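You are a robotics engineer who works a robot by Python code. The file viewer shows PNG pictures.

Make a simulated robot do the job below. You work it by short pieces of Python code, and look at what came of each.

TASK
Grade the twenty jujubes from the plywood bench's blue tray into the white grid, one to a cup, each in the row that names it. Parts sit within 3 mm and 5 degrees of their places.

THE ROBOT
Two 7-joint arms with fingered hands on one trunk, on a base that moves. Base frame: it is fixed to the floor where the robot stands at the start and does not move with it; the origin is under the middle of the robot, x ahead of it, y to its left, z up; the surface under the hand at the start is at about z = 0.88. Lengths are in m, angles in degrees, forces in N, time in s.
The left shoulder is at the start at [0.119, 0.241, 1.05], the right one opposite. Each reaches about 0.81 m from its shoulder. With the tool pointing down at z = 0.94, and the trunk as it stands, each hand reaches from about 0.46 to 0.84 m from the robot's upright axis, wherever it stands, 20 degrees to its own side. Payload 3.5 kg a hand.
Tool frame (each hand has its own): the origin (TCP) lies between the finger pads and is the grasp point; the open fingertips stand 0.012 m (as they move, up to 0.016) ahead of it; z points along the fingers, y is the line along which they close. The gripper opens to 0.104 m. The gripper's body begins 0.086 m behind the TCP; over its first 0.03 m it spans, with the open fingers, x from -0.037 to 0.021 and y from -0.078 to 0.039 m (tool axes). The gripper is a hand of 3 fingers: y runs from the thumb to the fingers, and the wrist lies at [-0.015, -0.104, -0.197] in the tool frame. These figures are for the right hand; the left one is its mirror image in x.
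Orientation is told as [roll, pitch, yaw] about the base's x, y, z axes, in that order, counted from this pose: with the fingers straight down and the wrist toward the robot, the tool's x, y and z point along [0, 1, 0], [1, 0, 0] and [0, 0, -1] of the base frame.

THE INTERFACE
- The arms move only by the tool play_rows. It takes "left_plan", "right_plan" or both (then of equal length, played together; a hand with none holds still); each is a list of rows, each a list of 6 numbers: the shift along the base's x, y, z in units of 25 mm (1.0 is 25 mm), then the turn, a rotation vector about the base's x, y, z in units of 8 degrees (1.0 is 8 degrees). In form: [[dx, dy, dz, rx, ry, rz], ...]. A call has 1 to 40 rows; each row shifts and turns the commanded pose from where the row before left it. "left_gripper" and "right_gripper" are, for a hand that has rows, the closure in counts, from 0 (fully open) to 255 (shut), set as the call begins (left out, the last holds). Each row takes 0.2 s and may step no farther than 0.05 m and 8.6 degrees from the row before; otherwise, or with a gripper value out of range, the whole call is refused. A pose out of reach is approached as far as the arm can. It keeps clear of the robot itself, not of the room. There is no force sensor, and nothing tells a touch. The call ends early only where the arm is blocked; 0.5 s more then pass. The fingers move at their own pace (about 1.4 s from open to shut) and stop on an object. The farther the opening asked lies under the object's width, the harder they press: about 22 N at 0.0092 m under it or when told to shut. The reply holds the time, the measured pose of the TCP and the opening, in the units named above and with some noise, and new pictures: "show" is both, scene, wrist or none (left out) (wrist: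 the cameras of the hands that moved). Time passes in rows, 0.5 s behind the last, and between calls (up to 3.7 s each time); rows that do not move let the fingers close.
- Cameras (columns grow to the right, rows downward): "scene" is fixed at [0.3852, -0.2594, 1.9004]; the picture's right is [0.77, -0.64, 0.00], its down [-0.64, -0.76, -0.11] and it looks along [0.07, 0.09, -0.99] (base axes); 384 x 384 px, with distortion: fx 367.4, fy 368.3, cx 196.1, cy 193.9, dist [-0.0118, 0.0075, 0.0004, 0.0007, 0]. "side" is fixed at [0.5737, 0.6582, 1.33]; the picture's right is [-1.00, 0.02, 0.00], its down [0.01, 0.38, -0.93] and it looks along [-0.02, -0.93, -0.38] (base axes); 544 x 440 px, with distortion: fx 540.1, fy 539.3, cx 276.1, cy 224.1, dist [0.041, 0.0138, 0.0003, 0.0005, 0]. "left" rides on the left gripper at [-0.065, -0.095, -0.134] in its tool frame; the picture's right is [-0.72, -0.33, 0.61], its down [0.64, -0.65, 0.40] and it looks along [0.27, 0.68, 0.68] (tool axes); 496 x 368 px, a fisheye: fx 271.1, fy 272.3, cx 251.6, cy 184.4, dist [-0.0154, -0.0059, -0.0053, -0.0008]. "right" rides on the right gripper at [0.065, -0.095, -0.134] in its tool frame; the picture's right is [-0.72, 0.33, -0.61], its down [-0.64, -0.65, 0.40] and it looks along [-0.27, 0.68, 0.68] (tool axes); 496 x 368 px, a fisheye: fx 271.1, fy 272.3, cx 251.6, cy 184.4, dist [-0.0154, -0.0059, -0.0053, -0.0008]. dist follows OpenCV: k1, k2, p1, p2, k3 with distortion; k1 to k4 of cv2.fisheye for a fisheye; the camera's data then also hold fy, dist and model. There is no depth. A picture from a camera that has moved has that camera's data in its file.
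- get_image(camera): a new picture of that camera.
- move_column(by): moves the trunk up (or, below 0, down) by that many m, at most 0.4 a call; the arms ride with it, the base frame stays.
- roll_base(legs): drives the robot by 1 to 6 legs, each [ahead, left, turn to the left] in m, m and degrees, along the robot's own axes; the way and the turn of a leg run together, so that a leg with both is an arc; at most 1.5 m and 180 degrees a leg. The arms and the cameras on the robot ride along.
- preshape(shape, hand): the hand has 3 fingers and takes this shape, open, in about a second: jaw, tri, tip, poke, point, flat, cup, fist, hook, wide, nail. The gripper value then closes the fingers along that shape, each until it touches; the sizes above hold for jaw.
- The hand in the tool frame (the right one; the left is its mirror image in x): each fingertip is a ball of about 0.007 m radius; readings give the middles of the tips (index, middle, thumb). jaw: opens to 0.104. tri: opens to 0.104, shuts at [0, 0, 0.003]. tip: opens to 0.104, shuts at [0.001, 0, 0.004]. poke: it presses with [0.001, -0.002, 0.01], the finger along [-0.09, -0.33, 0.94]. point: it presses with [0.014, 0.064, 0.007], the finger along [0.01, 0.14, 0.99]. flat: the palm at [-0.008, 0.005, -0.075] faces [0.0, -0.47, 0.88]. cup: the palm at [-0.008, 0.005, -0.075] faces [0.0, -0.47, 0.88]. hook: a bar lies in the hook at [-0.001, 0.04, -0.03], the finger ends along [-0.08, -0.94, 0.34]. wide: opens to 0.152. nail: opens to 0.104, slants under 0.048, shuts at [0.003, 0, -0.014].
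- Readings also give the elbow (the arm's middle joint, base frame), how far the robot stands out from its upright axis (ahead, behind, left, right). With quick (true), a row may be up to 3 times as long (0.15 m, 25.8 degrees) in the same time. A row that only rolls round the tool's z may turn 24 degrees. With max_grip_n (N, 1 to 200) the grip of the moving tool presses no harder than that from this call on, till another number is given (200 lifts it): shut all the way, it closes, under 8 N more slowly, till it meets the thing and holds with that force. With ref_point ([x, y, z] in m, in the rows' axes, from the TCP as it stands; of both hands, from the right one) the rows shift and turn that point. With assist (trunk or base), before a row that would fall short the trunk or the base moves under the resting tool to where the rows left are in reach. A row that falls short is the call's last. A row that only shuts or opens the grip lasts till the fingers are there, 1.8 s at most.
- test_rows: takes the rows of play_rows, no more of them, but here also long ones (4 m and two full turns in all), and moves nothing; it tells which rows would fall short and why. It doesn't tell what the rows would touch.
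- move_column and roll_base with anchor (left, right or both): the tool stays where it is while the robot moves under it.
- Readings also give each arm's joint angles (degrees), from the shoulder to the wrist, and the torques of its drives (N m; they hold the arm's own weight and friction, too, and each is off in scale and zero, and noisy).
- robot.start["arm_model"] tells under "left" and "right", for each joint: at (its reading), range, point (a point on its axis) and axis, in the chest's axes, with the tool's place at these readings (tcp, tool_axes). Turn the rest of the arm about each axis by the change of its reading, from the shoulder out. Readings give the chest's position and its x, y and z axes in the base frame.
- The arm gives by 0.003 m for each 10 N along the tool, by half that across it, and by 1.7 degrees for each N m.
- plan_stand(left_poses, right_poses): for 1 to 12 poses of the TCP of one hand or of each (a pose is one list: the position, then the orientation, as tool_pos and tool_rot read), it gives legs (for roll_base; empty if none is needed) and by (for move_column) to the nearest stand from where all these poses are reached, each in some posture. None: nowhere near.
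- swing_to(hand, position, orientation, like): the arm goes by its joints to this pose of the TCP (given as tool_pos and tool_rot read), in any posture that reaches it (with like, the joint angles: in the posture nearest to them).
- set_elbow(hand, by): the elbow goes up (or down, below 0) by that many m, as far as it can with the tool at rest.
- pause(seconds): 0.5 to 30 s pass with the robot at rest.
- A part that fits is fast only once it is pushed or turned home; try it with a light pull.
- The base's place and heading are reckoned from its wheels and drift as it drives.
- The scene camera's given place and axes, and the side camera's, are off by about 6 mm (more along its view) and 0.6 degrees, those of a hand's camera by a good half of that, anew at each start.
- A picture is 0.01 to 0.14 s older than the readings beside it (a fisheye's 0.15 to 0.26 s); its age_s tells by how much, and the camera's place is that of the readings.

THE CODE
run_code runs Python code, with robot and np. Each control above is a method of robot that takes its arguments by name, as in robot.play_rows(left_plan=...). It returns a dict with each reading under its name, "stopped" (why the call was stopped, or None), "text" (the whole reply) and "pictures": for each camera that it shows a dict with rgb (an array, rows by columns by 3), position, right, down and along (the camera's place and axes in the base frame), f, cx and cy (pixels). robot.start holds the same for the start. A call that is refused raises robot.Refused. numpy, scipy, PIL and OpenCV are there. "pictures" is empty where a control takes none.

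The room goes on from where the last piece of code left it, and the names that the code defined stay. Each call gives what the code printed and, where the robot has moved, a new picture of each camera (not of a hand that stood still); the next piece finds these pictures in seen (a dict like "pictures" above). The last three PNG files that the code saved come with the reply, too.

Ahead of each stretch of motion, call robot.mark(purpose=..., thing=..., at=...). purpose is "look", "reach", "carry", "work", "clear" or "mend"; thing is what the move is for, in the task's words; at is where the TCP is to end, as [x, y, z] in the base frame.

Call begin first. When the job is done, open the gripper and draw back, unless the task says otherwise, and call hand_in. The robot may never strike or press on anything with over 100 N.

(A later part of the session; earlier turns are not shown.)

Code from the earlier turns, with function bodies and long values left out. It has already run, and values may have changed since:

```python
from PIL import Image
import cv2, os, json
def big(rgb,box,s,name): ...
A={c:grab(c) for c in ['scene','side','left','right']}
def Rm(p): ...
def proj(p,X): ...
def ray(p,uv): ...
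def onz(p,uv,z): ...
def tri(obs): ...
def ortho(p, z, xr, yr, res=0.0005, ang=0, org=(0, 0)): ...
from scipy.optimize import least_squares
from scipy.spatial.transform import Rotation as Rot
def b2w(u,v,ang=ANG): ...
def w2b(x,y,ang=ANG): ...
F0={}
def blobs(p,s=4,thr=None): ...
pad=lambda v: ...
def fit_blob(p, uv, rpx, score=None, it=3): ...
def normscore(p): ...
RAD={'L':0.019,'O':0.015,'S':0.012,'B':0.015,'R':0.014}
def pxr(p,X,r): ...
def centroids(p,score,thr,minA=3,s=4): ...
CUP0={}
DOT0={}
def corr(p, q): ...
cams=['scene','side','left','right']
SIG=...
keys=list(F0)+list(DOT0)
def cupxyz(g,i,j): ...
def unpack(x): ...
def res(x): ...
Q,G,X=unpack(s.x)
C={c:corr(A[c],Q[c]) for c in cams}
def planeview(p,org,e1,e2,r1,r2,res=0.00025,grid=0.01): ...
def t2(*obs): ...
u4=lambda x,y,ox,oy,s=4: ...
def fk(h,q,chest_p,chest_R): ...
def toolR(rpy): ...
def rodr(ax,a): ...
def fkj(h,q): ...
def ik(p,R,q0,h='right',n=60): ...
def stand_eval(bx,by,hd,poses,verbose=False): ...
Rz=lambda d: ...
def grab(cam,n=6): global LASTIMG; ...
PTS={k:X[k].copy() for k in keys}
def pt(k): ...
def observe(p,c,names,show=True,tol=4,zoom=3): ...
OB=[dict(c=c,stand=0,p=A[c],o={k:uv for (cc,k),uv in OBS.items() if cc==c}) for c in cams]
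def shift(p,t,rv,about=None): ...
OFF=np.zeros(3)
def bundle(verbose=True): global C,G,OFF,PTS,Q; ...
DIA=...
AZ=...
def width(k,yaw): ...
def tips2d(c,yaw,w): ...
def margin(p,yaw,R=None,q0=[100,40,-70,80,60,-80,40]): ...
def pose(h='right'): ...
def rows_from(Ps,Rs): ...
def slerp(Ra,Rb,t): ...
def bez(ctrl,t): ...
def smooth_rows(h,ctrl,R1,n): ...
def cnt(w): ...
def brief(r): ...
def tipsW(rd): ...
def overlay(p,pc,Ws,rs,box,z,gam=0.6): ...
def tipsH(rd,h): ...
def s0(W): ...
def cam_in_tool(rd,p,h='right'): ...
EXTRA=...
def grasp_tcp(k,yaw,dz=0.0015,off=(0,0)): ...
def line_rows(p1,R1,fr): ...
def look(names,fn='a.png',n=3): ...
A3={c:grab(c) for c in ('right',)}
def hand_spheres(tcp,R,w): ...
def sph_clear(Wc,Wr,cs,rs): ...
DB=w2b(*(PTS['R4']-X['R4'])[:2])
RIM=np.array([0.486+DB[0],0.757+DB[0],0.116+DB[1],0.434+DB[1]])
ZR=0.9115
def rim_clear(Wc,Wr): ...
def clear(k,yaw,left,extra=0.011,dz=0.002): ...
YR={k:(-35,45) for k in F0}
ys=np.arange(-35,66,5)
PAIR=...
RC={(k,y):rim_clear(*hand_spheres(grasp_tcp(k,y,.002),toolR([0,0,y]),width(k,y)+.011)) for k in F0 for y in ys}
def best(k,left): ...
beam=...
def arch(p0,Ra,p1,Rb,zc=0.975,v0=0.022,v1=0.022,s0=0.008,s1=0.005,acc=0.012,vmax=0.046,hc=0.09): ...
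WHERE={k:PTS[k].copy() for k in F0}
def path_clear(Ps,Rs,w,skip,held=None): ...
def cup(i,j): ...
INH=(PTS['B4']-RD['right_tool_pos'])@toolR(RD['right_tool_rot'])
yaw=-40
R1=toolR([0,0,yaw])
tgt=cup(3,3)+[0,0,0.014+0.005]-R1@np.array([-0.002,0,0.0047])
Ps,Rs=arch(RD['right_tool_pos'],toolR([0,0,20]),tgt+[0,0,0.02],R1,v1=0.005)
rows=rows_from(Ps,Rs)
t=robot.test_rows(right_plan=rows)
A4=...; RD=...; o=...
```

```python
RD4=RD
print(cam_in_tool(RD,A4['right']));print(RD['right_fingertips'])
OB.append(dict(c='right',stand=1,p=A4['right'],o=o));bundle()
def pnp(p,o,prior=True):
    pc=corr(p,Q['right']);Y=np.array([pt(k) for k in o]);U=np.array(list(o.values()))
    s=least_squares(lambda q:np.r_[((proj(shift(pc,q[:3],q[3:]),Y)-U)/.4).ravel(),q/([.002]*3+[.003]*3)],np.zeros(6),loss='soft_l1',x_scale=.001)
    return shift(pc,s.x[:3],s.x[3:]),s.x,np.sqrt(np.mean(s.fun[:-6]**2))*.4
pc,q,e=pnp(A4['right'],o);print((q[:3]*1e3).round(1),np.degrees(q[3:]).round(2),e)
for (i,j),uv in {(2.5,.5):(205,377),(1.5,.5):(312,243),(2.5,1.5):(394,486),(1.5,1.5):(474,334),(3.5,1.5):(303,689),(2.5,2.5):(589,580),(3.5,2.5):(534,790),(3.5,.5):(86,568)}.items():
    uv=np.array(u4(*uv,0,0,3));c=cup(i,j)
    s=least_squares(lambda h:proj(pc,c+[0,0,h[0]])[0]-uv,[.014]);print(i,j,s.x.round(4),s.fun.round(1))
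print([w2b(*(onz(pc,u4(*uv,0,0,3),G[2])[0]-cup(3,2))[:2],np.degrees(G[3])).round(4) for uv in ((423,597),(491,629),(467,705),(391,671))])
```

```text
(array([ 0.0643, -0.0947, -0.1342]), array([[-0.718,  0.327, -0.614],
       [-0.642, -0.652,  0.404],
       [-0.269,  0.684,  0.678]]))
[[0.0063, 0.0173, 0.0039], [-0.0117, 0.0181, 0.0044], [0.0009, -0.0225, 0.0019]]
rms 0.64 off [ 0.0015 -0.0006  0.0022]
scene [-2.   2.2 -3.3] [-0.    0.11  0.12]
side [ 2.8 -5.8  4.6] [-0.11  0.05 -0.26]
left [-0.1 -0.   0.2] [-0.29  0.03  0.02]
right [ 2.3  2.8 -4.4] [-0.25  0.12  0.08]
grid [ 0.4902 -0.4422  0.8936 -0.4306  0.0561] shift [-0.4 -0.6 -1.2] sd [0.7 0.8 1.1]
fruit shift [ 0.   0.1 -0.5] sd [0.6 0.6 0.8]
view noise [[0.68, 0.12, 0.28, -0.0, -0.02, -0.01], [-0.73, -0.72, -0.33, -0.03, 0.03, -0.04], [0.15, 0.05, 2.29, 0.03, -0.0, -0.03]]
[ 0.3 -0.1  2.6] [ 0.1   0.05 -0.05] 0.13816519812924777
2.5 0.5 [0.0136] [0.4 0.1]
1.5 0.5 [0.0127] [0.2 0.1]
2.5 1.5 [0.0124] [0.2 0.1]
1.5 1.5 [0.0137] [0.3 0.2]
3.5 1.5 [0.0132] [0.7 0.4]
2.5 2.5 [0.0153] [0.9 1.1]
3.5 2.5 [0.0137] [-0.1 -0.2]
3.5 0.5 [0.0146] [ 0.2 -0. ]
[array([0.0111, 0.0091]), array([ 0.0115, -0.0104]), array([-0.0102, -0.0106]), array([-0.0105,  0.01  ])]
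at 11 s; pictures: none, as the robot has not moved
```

```python
CAMT=np.array([0.065,-0.095,-0.134])
def cur():
    # mean of the TCP reading and of the pose that the hand camera's data give
    p,R=pose();pc=RD['pictures'].get('right') if RD.get('pictures') else None
    if pc is None: pc=robot.get_image(camera='right')['pictures']['right']
    return (p+pc['position']-R@CAMT)/2
ZF=0.8942
def cup_clear(Wc,Wr,c):
    a=np.degrees(G[3]);m=1
    for W,r_ in zip(Wc,Wr):
        d=abs(w2b(*(W-c)[:2],a)).max();h=W[2]-ZF
        A_=np.array([.0104,0]);B_=np.array([.0275,.0137]);P_=np.array([min(d,.028),h]);t=np.clip((P_-A_)@(B_-A_)/((B_-A_)@(B_-A_)),0,1)
        v=P_-(A_+t*(B_-A_));m=min(m,np.linalg.norm(v)*np.sign(v[1])-r_)
    return m
def place_tcp(k,i,j,yaw,w,below,inh=(-0.002,0)):
    # below: fruit centre below the TCP
    R=toolR([0,0,yaw]);c=cup(i,j);p=c-R@np.array([*inh,0]);p[2]=ZF+DIA[k]/2e3+below+0.0015
    while cup_clear(*hand_spheres(p,R,w),c)<0.0008: p[2]+=0.00025
    return p,p[2]-below-DIA[k]/2e3-ZF
tgt,drop=place_tcp('B4',3,3,-40,0.034,0.0047);print(tgt,drop,cur())
p0=cur();R1=toolR([0,0,-40])
Ps=[p0,np.r_[tgt[:2],tgt[2]+0.011],np.r_[tgt[:2],tgt[2]+0.004],tgt]
robot.mark(purpose='carry',thing='blotched jujube',at=tgt.round(4).tolist())
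RD=robot.play_rows(right_plan=rows_from(Ps,[R1]*4));brief(RD)
robot.mark(purpose='clear',thing='blotched jujube',at=tgt.round(4).tolist())
RD=robot.play_rows(right_plan=[[0]*6],right_gripper=cnt(0.034));brief(RD);print(RD['right_fingertips'])
WHERE['B4']=cup(3,3)+[0,0,.0145];PUT={'B4':(3,3)}
pr,ps=look([WHERE['B4']],n=6)
```

```text
[ 0.40541636 -0.49374149  0.9184    ] 0.005499999999999505 [ 0.40359529 -0.49153945  0.93780903]
t 12.2 stop None pos [0.4073, -0.4932, 0.9193] rot [-0.1, 0.3, -39.8] w 0.0254 elbow [0.0539, -0.3646, 1.0582] q [103.9, 104.4, -75.1, 104.2, 75.2, -70.2, 31.3]
t 13.6 stop None pos [0.4061, -0.494, 0.9193] rot [-0.1, 0.3, -39.7] w 0.0341 elbow [0.0539, -0.3646, 1.0582] q [103.9, 104.4, -75.0, 104.2, 75.2, -70.2, 31.3]
[[0.0062, 0.0227, 0.0041], [-0.0115, 0.0248, 0.0038], [0.0, -0.0248, 0.0025]]
at 14 s; pictures: scene, right, side, a.png
```

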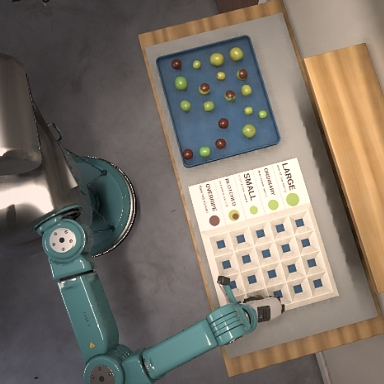

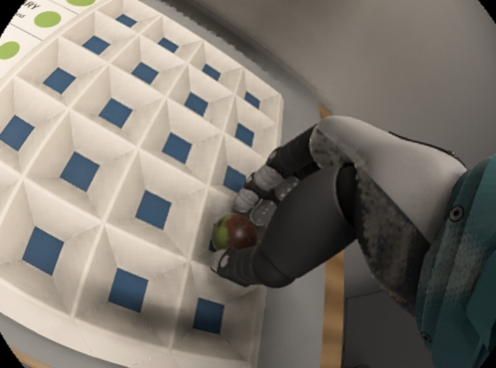

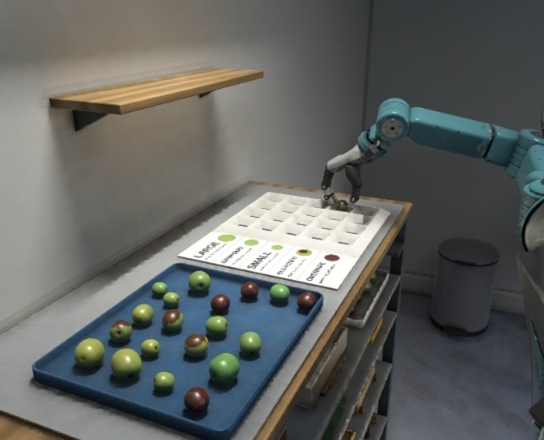

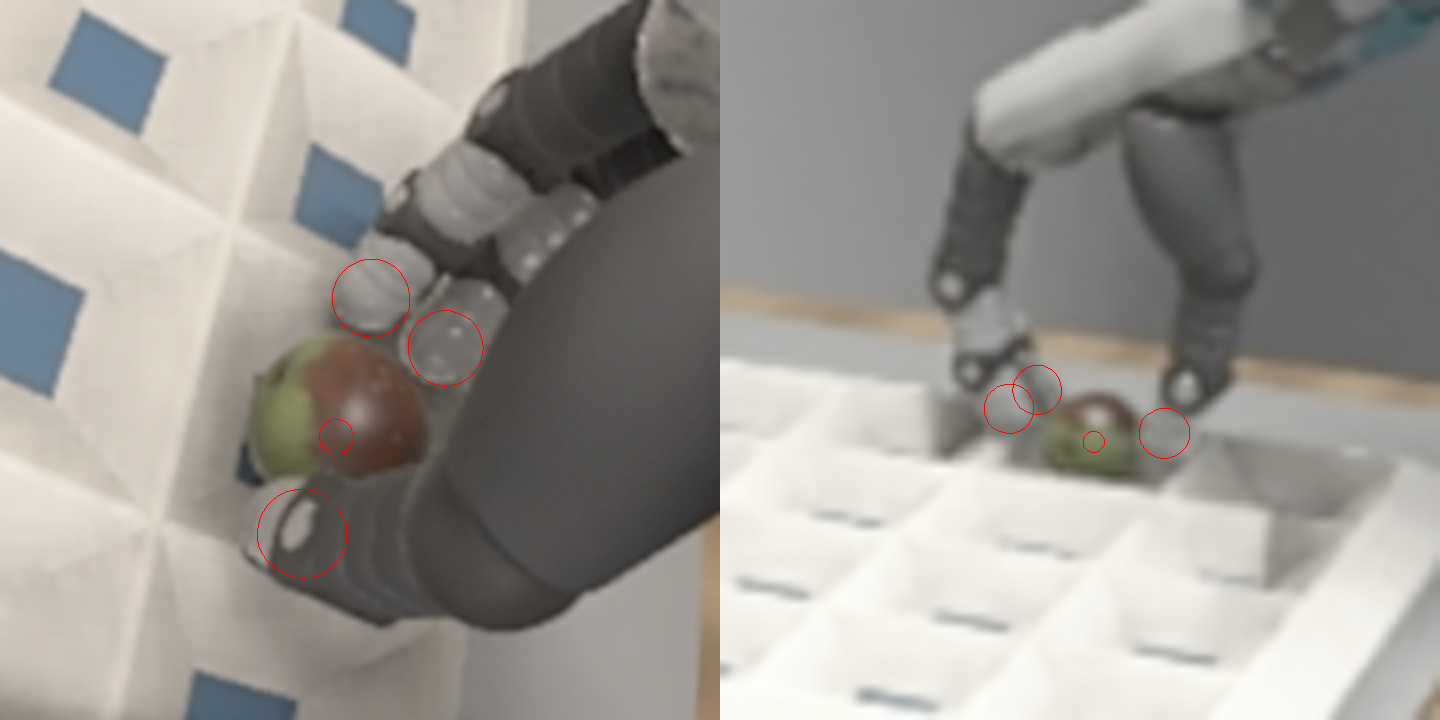

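```python
def fused(p,rd):
    # average the camera's pose with the one from the TCP reading
    R=toolR(rd['right_tool_rot']);o=dict(p);o['position']=(p['position']+np.array(rd['right_tool_pos'])+R@CAMT)/2;return o
o5,v=observe(pr,'right',[k for k in CUP0 if k not in('C33','C23')]+list(DOT0),tol=8)
print(len(o5),np.mean([proj(corr(pr,Q['right']),pt(k))[0]-uv for k,uv in o5.items()],0))
pc,q,e=pnp(fused(pr,RD),o5);print((q[:3]*1e3).round(1),np.degrees(q[3:]).round(2),e)
OB.append(dict(c='right',stand=1,p=fused(pr,RD),o=o5))
import inspect
OB[7]['stale']=OB[9]['stale']=True
print([(i,b['c'],len(b['o']),b.get('stale')) for i,b in enumerate(OB)])
def bundle(verbose=True):
    global Q,G,PTS,OFF,C
    hv=[i for i,b in enumerate(OB) if b['c'] in('left','right')]
    n0=32+3*len(keys)
    def un(x): return {c:x[6*i:6*i+6] for i,c in enumerate(cams)},x[24:29],x[29:32],dict(zip(keys,x[32:n0].reshape(-1,3))),dict(zip(hv,x[n0:].reshape(-1,6)))
    def view(b,i,Q_,off,N):
        p=corr(b['p'],Q_[b['c']])
        if b['stand']==0 or b['c'] in('scene','side'): p=shift(p,[off[0],off[1],0],[0,0,off[2]],[0,0,0])
        if i in N: p=shift(p,N[i][:3],N[i][3:])
        return p
    def res(x):
        Q_,g,off,X_,N=un(x);r=[]
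        for i,b in enumerate(OB):
            if not b['o']: continue
            p=view(b,i,Q_,off,N)
            Y=np.array([cupxyz(g,int(k[1]),int(k[2])) if k[0]=='C' else X_[k] for k in b['o']])
            sg=np.maximum(0.15 if b['c']!='side' else 0.25,0.0003*p['f']/np.linalg.norm(Y-p['position'],axis=1))
            r.append(((proj(p,Y)-np.array(list(b['o'].values())))/sg[:,None]).ravel())
        for c,pp,Y,uv,sg in EXTRA:
            r.append((proj(view(dict(c=c,p=pp,stand=1),-1,Q_,off,N),Y)[0]-uv)/sg)
        for c in cams: r.append(Q_[c]/SIG[c])
        r.append(off/[.003,.003,.005])
        for i in hv: r.append(N[i]/(([.001,.001,.003]+[.002]*3) if OB[i].get('stale') else ([.0005]*3+[.001]*3)))
        zs=np.array([X_[k][2] for k in DOT0]);r.append((zs-zs.mean())/0.0002)
        fz=np.array([X_[k][2]-{'L':.0178,'O':.014,'S':.011,'B':.014,'R':.0135}[k[0]] for k in F0]);r.append((fz-fz.mean())/0.0006)
        return np.concatenate(r)
    x0=np.r_[np.concatenate([Q[c] for c in cams]),G,OFF,np.array([PTS[k] for k in keys]).ravel(),np.zeros(6*len(hv))]
    s=least_squares(res,x0,loss='soft_l1',x_scale=0.001)
    old=dict(PTS);oG=G.copy()
    Q,G,OFF,PTS,N=un(s.x);sd=np.sqrt(np.diag(np.linalg.inv(s.jac.T@s.jac)))
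    C={c:view(dict(c=c,p=A[c],stand=0),-1,Q,OFF,N) for c in cams}
    if verbose:
        print('rms',np.sqrt(np.mean(s.fun**2)).round(2),'off',OFF.round(4))
        for c in cams: print(c,(Q[c][:3]*1000).round(1),np.degrees(Q[c][3:]).round(2))
        print('grid',G.round(4),'shift',((G-oG)[:3]*1e3).round(1),'sd',(sd[24:27]*1e3).round(1))
        print('fruit shift',(np.mean([PTS[k]-old[k] for k in F0],0)*1e3).round(1),'sd',(sd[32+18:35+18]*1e3).round(1))
        print('view noise',[(np.r_[N[i][:3]*1e3,np.degrees(N[i][3:])]).round(2).tolist() for i in hv[-4:]])
bundle()
pc,q,e=pnp(fused(pr,RD),o5)
Y=onz(pc,u4(339,422,150,130),G[2]+.0145)[0];print('offset in cup mm',((Y-cup(3,3))*1e3).round(1))
Y=tri([(pc,u4(339,422,150,130))]+[(C['side'],np.array(u4(1090-720,441,0,0,8))+proj(C['side'],RD['right_tool_pos'])[0].astype(int)-[45,50])]);print(((Y-cup(3,3))*1e3).round(1))
```

```text
17 [-0.07680392  2.26956154]
[-0.7 -0.4  0.1] [0.13 0.18 0.04] 0.2838761939480831
[(0, 'scene', 36, None), (1, 'side', 25, None), (2, 'left', 21, None), (3, 'right', 39, None), (4, 'scene', 20, None), (5, 'left', 19, None), (6, 'right', 34, None), (7, 'right', 11, True), (8, 'right', 9, None), (9, 'right', 18, True), (10, 'right', 17, None)]
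rms 0.64 off [ 0.0019 -0.0004  0.0021]
scene [-1.9  2.6 -2.8] [0.01 0.1  0.08]
side [ 3.4 -5.4  5.1] [-0.06  0.03 -0.27]
left [-0.1 -0.1  0.1] [-0.33  0.03 -0.01]
right [ 2.3  2.9 -4.4] [-0.25  0.09  0.01]
grid [ 0.4906 -0.4419  0.8943 -0.43    0.056 ] shift [0.3 0.3 0.8] sd [0.7 0.7 0.9]
fruit shift [-0.   0.   0.3] sd [0.6 0.6 0.8]
view noise [[0.92, 0.29, 0.7, -0.03, -0.01, -0.03], [-0.54, -0.72, -0.08, -0.02, 0.01, -0.05], [0.87, 0.1, 3.16, 0.09, 0.02, -0.07], [-0.35, 0.06, 0.24, 0.03, 0.06, 0.01]]
offset in cup mm [ 0.7 -1.2 14.5]
[ 0.7 -1.4 14.2]
at 14 s; pictures: none, as the robot has not moved
```

```python
ZF=float(G[2])
CMD=np.array([0.40725,-0.49417,0.9188]);CYAW=-40.;CR_=toolR([0,0,-40]);WCMD=0.034
ERR={'tray':[np.array([-.9,-1.1,.7])/1e3,np.array([.5,-1,.2])/1e3],'grid':[np.array([-1.7,.8,-.5])/1e3,np.array([-.5,.6,.5])/1e3]}
def bias(reg): e=ERR[reg][-6:];return np.sum(e,0)/(len(e)+0.7)
def play(Ps,Rs,reg=None,lead=0,test=True,**kw):
    global RD,CMD,CR_
    rows=[[0.]*6]*lead+(rows_from(Ps,Rs) if len(Ps)>1 else [])
    if test and len(Ps)>1:
        t=robot.test_rows(right_plan=rows)
        assert 'every row is in reach' in t['text'],t['text']
    RD=robot.play_rows(right_plan=rows,**kw);CMD=np.array(Ps[-1]);CR_=Rs[-1]
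    e=cur()-CMD
    if RD['stopped'] or np.linalg.norm(e)>.004: brief(RD);print(RD['text']);raise RuntimeError('off %s'%e)
    if reg: ERR[reg].append(e)
    return e
NAME={'L':'large jujube','O':'ordinary jujube','S':'small jujube','B':'blotched jujube','R':'overripe jujube'};ROW={'L':0,'O':1,'S':2,'B':3,'R':4}
def intray(): return [k for k in F0 if k not in PUT]
def locate(k,p,Y,score=None):
    pc=C['scene'];uv=proj(pc,Y)[0]
    cc,q,pts=fit_blob(p,uv,pxr(pc,Y,RAD[k[0]]),normscore(p) if score is None else score,it=4)
    return onz(pc,cc,Y[2])[0],q
REF={k:locate(k,A['scene'],PTS[k])[0] for k in F0}
def check_tray(tol=0.0012):
    p=grab('scene',3);out={}
    for k in intray():
        d=locate(k,p,PTS[k])[0]-REF[k]
        if np.linalg.norm(d)>tol: out[k]=(d[:2]*1e3).round(1).tolist()
    return out
def reach(k,yaw=None,extra=0.011,dz=0.0025,off=(0,0),R=None,stop=0):
    global WCMD,CYAW
    if yaw is None: yaw=float(best(k,intray())[1])
    R=toolR([0,0,yaw]) if R is None else R
    w=width(k,yaw)+extra
    if abs(w-WCMD)<0.0035: w=WCMD if WCMD>w-0.002 else WCMD+0.0035
    g=grasp_tcp(k,yaw,dz,off)
    Ps,Rs=arch(CMD,CR_,g-bias('tray')+[0,0,stop],R,v0=0.0 if CMD[2]>.935 else .02,v1=0.024-stop*.7)
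    cl=path_clear(Ps,Rs,w,[k]);rc=rim_clear(*hand_spheres(g,R,w))
    print(k,'yaw',yaw,'w %.1f rows %d clear %.1f rim %.1f'%(w*1e3,len(Ps)-1,cl*1e3,rc*1e3),end=' ')
    assert cl>0.0025 or CMD[2]<.93
    robot.mark(purpose='reach',thing=NAME[k[0]],at=g.round(4).tolist())
    play(Ps,Rs,'tray',right_gripper=cnt(w));WCMD=w;CYAW=yaw
    print('err',((cur()-g)*1e3).round(1),'elbow',RD['right_elbow'])
    return g
def grip(k):
    global INH
    play([CMD],[CR_],'tray',lead=1,right_gripper=255,max_grip_n=5)
    INH=(PTS[k]-cur())@CR_
    print('  grip',RD['right_grip_width'],'expected %.4f'%width(k,CYAW),'in hand',(INH*1e3).round(1),RD['right_fingertips'])
    assert abs(RD['right_grip_width']-width(k,CYAW))<0.0065
def place_yaw(k,i,j,w):
    b=None;nb=[n for n in PUT]
    for y in range(-70,31,5):
        p,drop=place_tcp(k,i,j,y,w,0.006)
        cl=sph_clear(*hand_spheres(p,toolR([0,0,y]),w),[WHERE[n] for n in nb],[DIA[n]/2e3*1.1 for n in nb])
        mg=min(margin([*p[:2],z],y)[0] for z in(0.92,0.975))
        c=0.25*((y+25)/40)**2+0.15*((y-CYAW)/40)**2+10*np.exp(-cl/.003)+4*np.exp(-max(mg,-20)/7)+drop*50
        if b is None or c<b[0]: b=(c,y,cl,mg)
    return b
def carry(k,yaw=None):
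    global WCMD,CYAW,WREL
    i=ROW[k[0]];j=max(jj for jj in range(4) if (i,jj) not in PUT.values())
    WREL=max(RD['right_grip_width'],width(k,CYAW))+0.005
    if yaw is None: _,yaw,cl,mg=place_yaw(k,i,j,WREL)
    tg,drop=place_tcp(k,i,j,yaw,WREL,float(np.clip(INH[2],.004,.009)),inh=(-0.002,0))
    Ps,Rs=arch(CMD,CR_,tg-bias('grid'),toolR([0,0,yaw]))
    cl=path_clear(Ps,Rs,WREL,[k],k)
    print('  to cup',i,j,'yaw',yaw,'rows',len(Ps)-1,'clear %.1f drop %.1f'%(cl*1e3,drop*1e3),end=' ')
    assert cl>0.002
    robot.mark(purpose='carry',thing=NAME[k[0]],at=tg.round(4).tolist())
    play(Ps,Rs,'grid');CYAW=yaw
    print('err',((cur()-tg)*1e3).round(1),'w',RD['right_grip_width'],'elbow',RD['right_elbow'])
    assert RD['right_grip_width']>DIA[k]/1e3-0.008
    PUT[k]=(i,j);WHERE[k]=cup(i,j)+[0,0,DIA[k]/2e3]
def release(k):
    global WCMD
    up=CMD+[0,0,0.026]
    robot.mark(purpose='clear',thing=NAME[k[0]],at=up.round(4).tolist())
    play([CMD,CMD+[0,0,.010],up],[CR_]*3,lead=1,right_gripper=cnt(WREL));WCMD=WREL
ORDER=['R2','L3','O3','O2','B1','S2','B3','L2','L1','S1','R1','O1','B2','S4','S3','L4','R4','R3','O4']
for n,k in enumerate(ORDER): b=best(k,ORDER[n:]);print(k,b[1],round(b[2]*1e3),round(b[3]*1e3),end=' | ')
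print();print(check_tray())
g=reach('R2');pr,ps=look(['R2'])
```

```text
R2 -5 25 69 | L3 5 22 13 | O3 20 21 13 | O2 -15 16 59 | B1 0 21 15 | S2 -35 20 70 | B3 0 30 64 | L2 40 16 13 | L1 10 30 13 | S1 10 21 17 | R1 -25 30 14 | O1 35 15 23 | B2 -5 30 62 | S4 50 16 4 | S3 -20 30 29 | L4 0 29 28 | R4 50 19 -3 | R3 30 10 5 | O4 -10 30 11 | 
{}
R2 yaw -5.0 w 39.3 rows 17 clear 4.6 rim 68.9 err [0.9 1.6 0.1] elbow [0.3691, -0.2862, 1.0589]
at 17 s; pictures: scene, right, side, a.png
```

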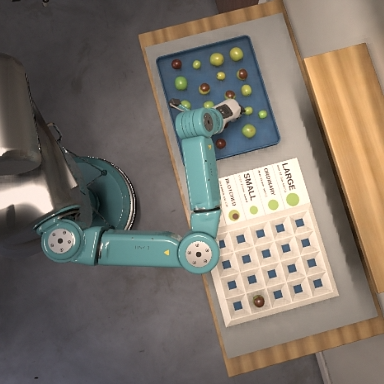

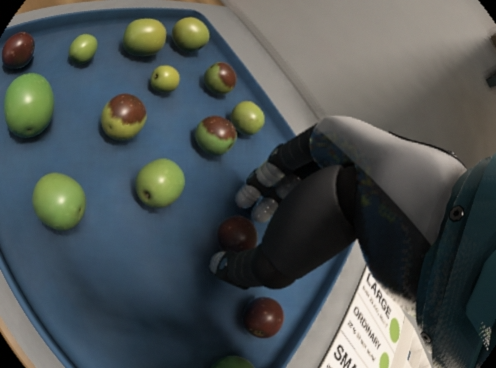

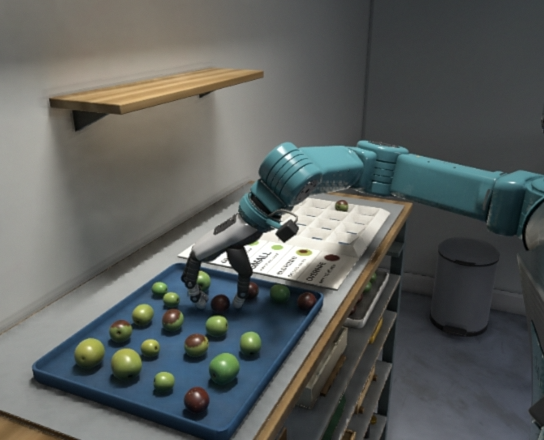

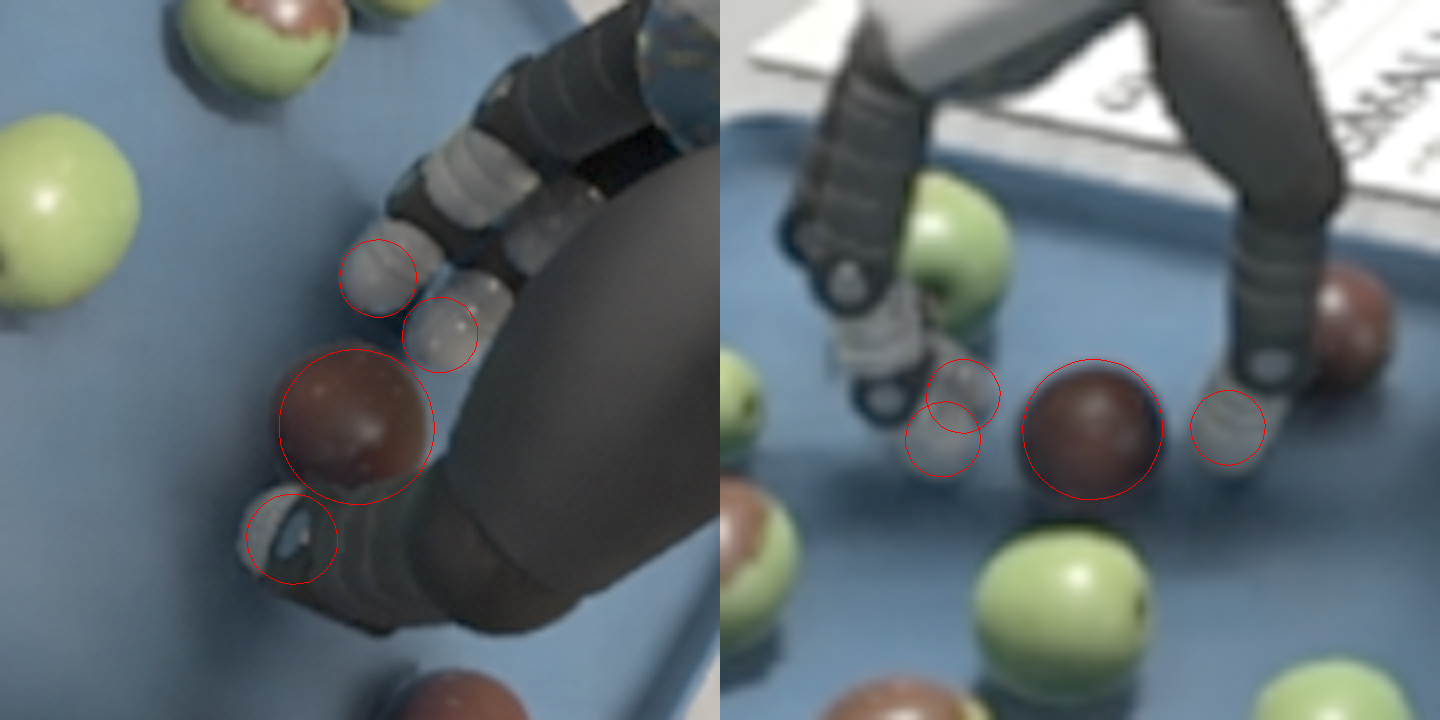

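```python
grip('R2')
pr=grab('right',10)
o,v=observe(pr,'right',['R1','L3','O3','S1','L2','L1','S2','B3','O2','B1','O1','R3'],tol=8);OB.append(dict(c='right',stand=1,p=fused(pr,RD),o=o))
print(len(o),np.mean([proj(corr(OB[-1]['p'],Q['right']),pt(k))[0]-uv for k,uv in o.items()],0))
a=G[3];E1=np.array([np.cos(a),np.sin(a),0]);E2=np.array([-np.sin(a),np.cos(a),0])
def labels(p): return planeview(corr(p,Q['right']),PTS['D2'],-E2,-E1,(-.115,.03),(-.15,.15),res=0.0003,grid=0)
L1=labels(pr)
carry('R2')
Image.fromarray(np.hstack([L1,labels(grab('right',10))])).save('b.png')
release('R2');brief(RD)
```

```text
grip 0.0232 expected 0.0283 in hand [-3.5 -0.9  6.4] [[0.0064, 0.0139, 0.0046], [-0.0107, 0.0168, 0.0021], [0.0004, -0.0238, 0.0026]]
10 [-0.06315403  0.89260785]
  to cup 4 3 yaw -25 rows 17 clear 12.3 drop 4.0 err [ 1.2 -1.  -1. ] w 0.0232 elbow [0.0, -0.3403, 1.0454]
t 24.5 stop None pos [0.3554, -0.4686, 0.9423] rot [-0.3, 0.2, -24.7] w 0.0339 elbow [0.0076, -0.3442, 1.0501] q [110.5, 113.6, -75.1, 108.4, 88.0, -72.1, 9.8]
at 24 s; pictures: scene, right, side, b.png
```

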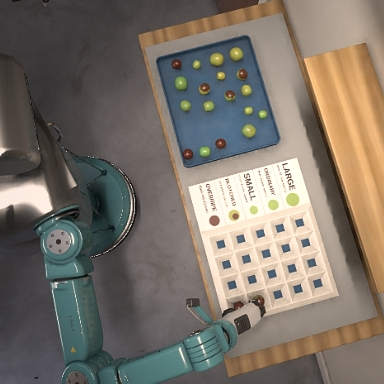

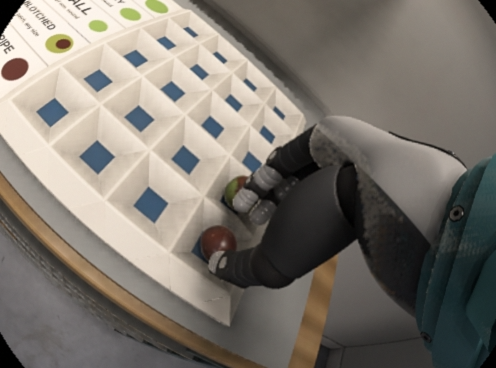

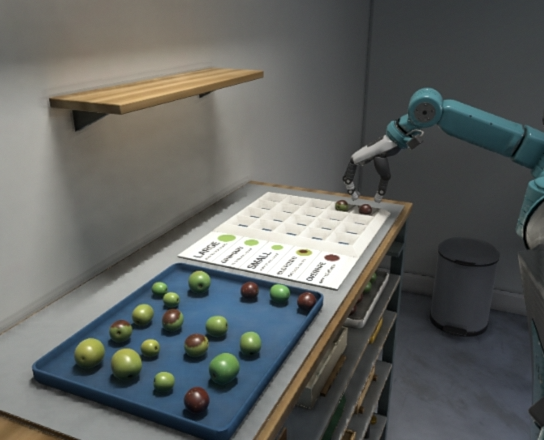

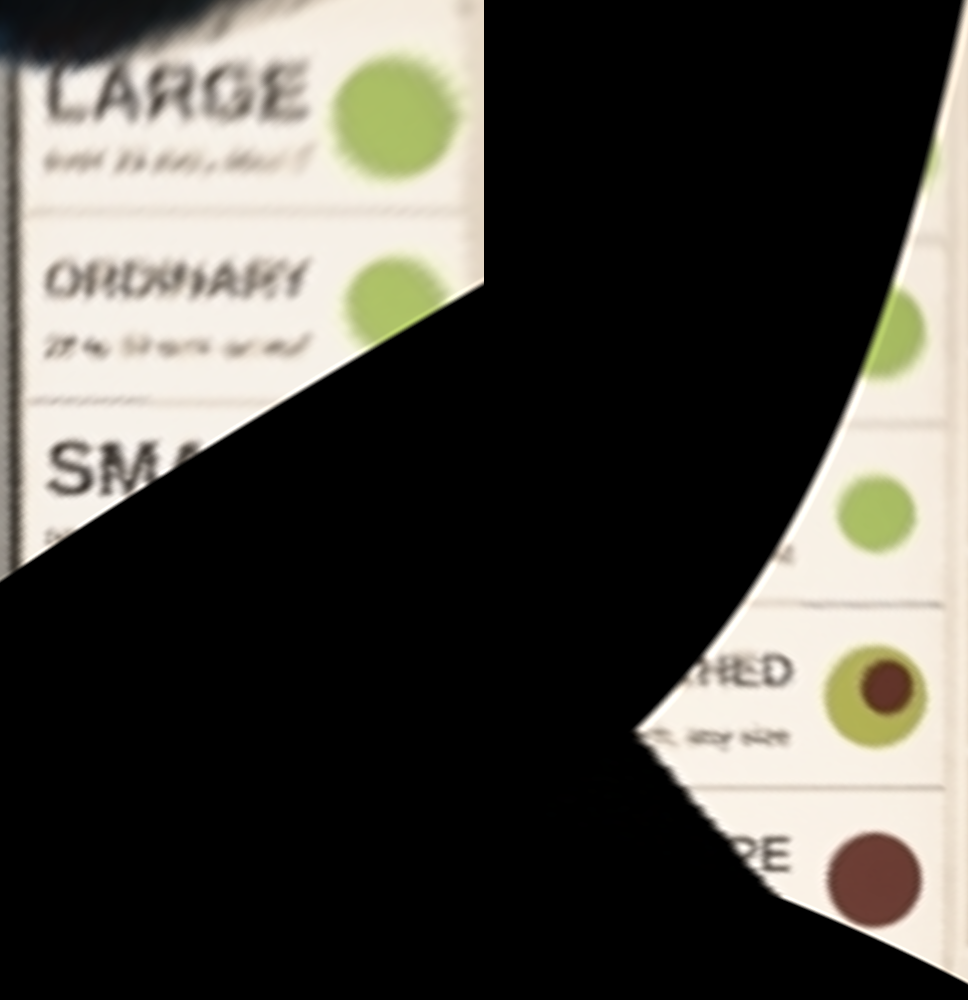

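```python
def notblue_white(p):
    im=p['rgb'].astype(float);R,G_,B=im[...,0],im[...,1],im[...,2]
    return np.clip((np.maximum(R,G_)-B)/(np.maximum(R,G_)+10),0.1,0.5)
def check_grid(fn='c.png',p=None):
    p=p or grab('scene',8);sc=notblue_white(p);out={}
    v=planeview(C['scene']|{'rgb':p['rgb']},np.r_[G[:2],G[2]+.014],-E2,-E1,(-.13,.13),(-.16,.16),res=0.0003,grid=0)
    for k,(i,j) in PUT.items():
        c=cup(i,j)+[0,0,DIA[k]/2e3];Y,q=locate(k,p,c,sc);d=Y-c;out[k]=(round(d@E1*1e3,1),round(d@E2*1e3,1))
        Yv=onz(C['scene'],proj(C['scene'],Y),G[2]+.014)[0]-np.r_[G[:2],0]
        cv2.circle(v,(int((-Yv@E2+.13)/.0003),int((-Yv@E1+.16)/.0003)),int(DIA[k]/2e3/.0003*1.1),(255,0,255),1)
    Image.fromarray(v).save(fn);return out
print(check_grid())
pr,ps=look([WHERE['R2'],WHERE['B4']],n=6)
```

```text
{'B4': (np.float64(-0.0), np.float64(0.9)), 'R2': (np.float64(0.6), np.float64(2.7))}
at 24 s; pictures: c.png, a.png
```

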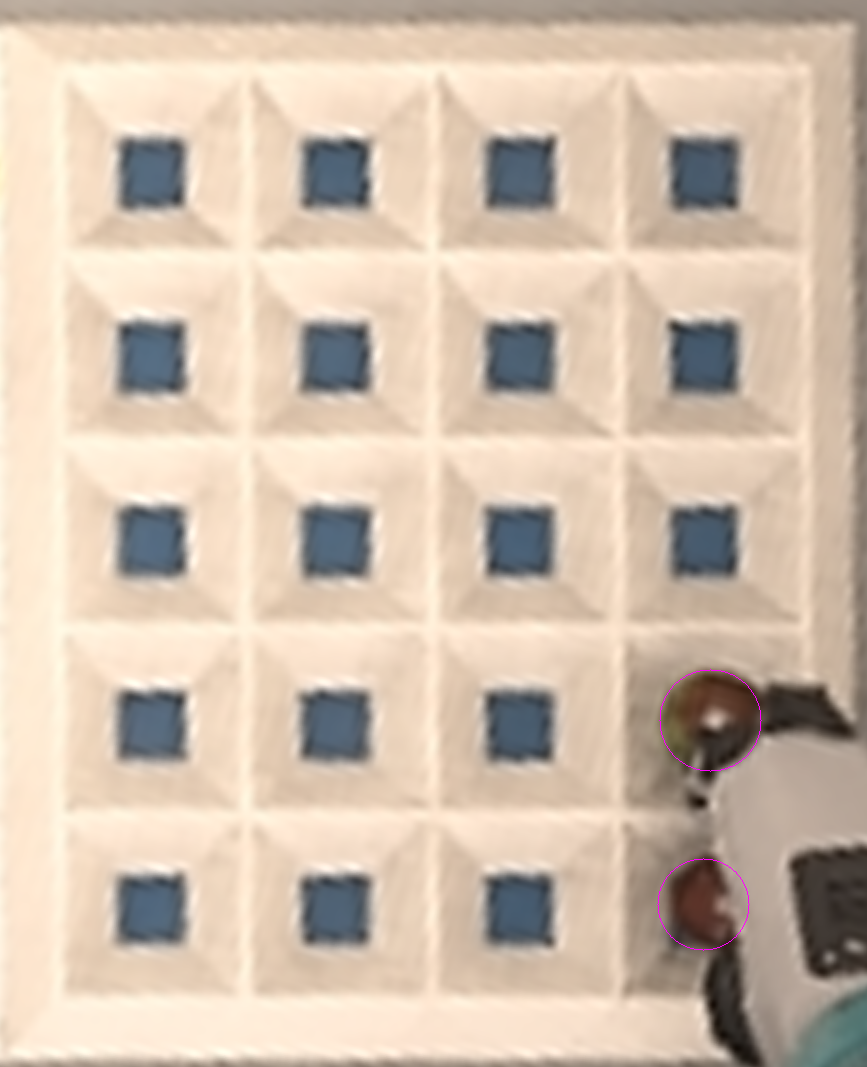

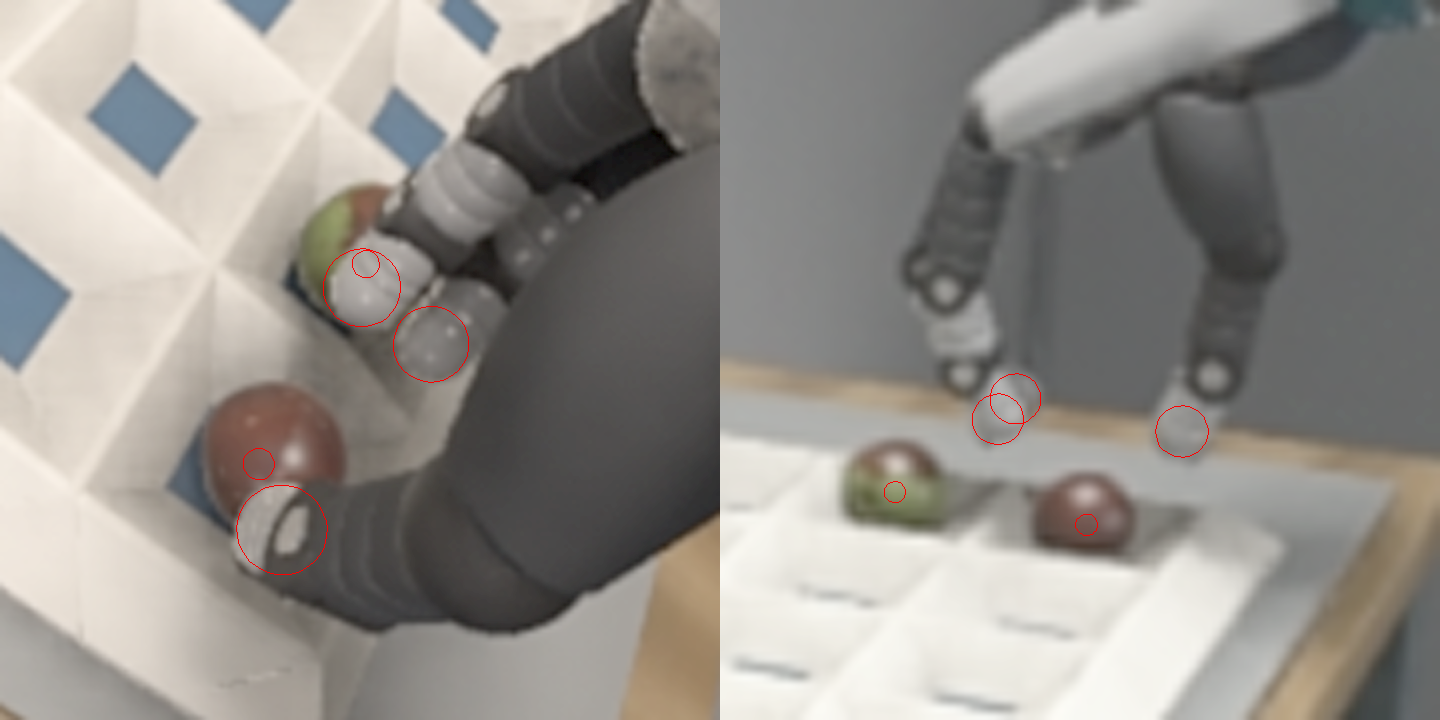

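```python
print(check_tray())
g=reach('L3');pr,ps=look(['L3'])
print(check_grid())
```

```text
{}
L3 yaw 5.0 w 46.9 rows 19 clear 21.0 rim 13.0 err [-0.5 -0.4 -0.8] elbow [0.4341, -0.191, 1.0708]
{'B4': (np.float64(-0.1), np.float64(-0.2)), 'R2': (np.float64(1.6), np.float64(-1.9))}
at 29 s; pictures: scene, right, side, a.png, c.png
```

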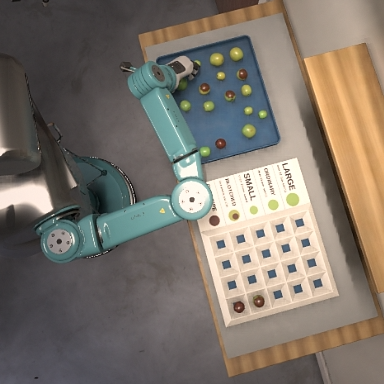

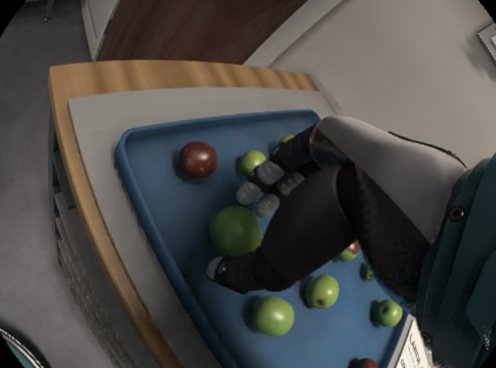

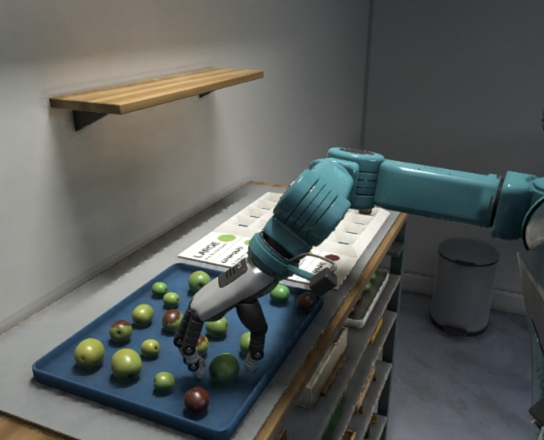

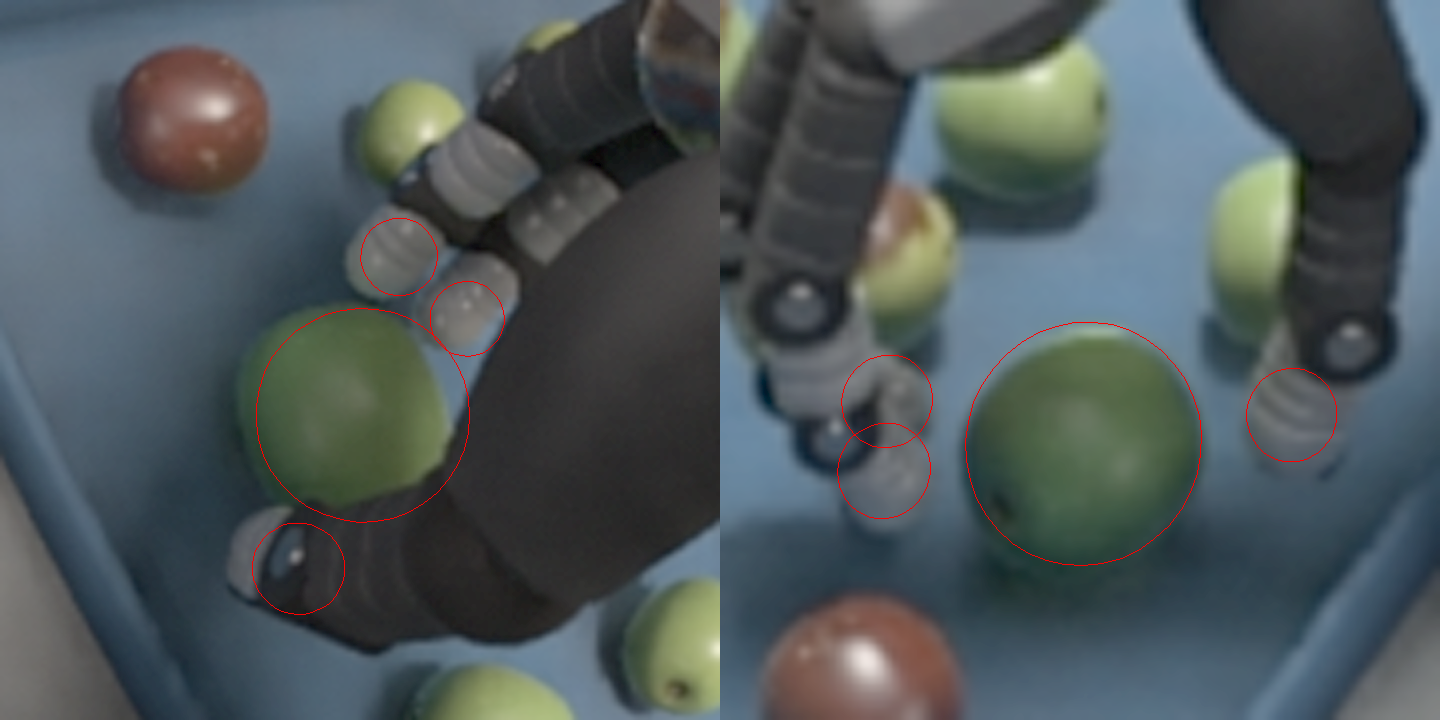

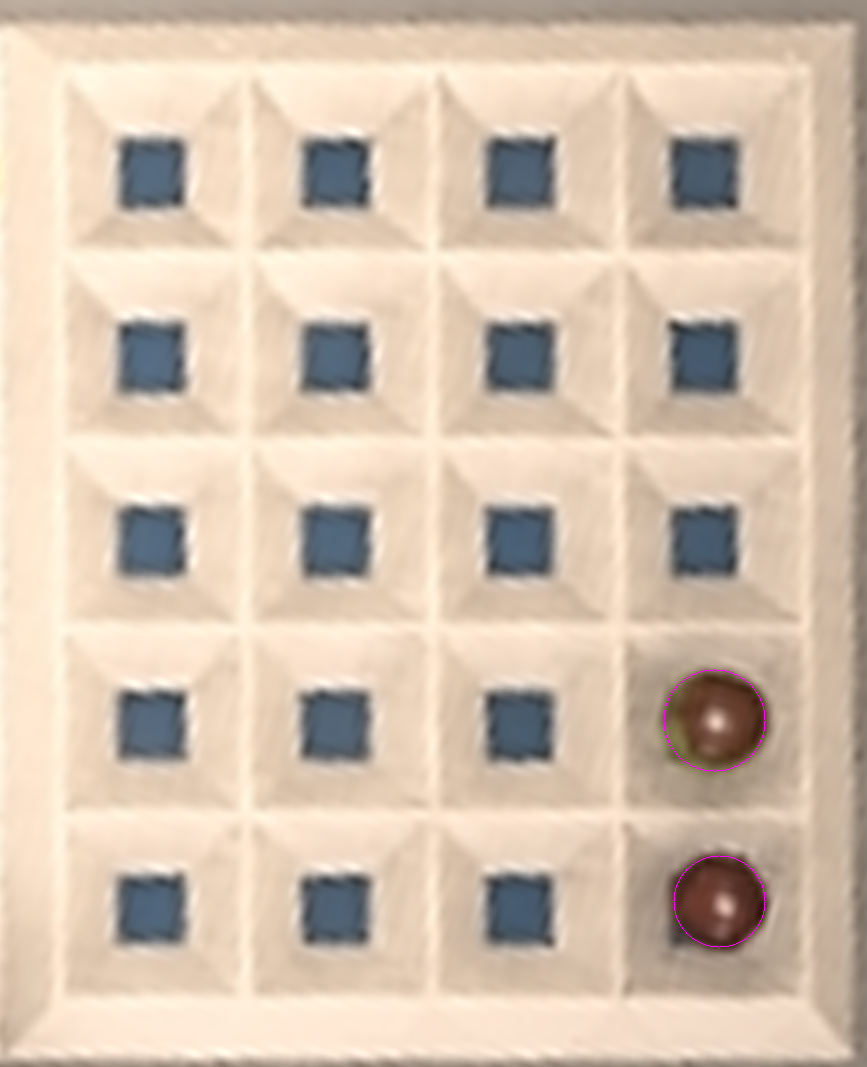

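```python
def finish(k):
    grip(k)
    pr=grab('right',4)
    carry(k);print('   tips',RD['right_fingertips']);release(k)
    return pr
pr=finish('L3')
print(check_tray())
g=reach('O3');pr,ps=look(['O3'])
print(check_grid())
```

```text
grip 0.0315 expected 0.0359 in hand [-1.4  0.5  5.5] [[0.0062, 0.023, 0.004], [-0.0107, 0.0223, 0.0037], [0.0, -0.0241, 0.0031]]
  to cup 0 3 yaw -25 rows 20 clear 22.6 drop 2.2 err [ 0.8  0.4 -0.4] w 0.0297 elbow [0.2415, -0.3652, 1.0555]
   tips [[0.0055, 0.0227, 0.0034], [-0.0107, 0.0213, 0.004], [0.0, -0.0241, 0.0031]]
{}
O3 yaw 20.0 w 40.9 rows 19 clear 16.6 rim 12.9 err [-0.2  0.5 -0.5] elbow [0.3942, -0.262, 1.0599]
{'B4': (np.float64(-0.1), np.float64(-0.1)), 'R2': (np.float64(1.6), np.float64(-1.9)), 'L3': (np.float64(2.2), np.float64(-1.1))}
at 40 s; pictures: scene, right, side, a.png, c.png
```

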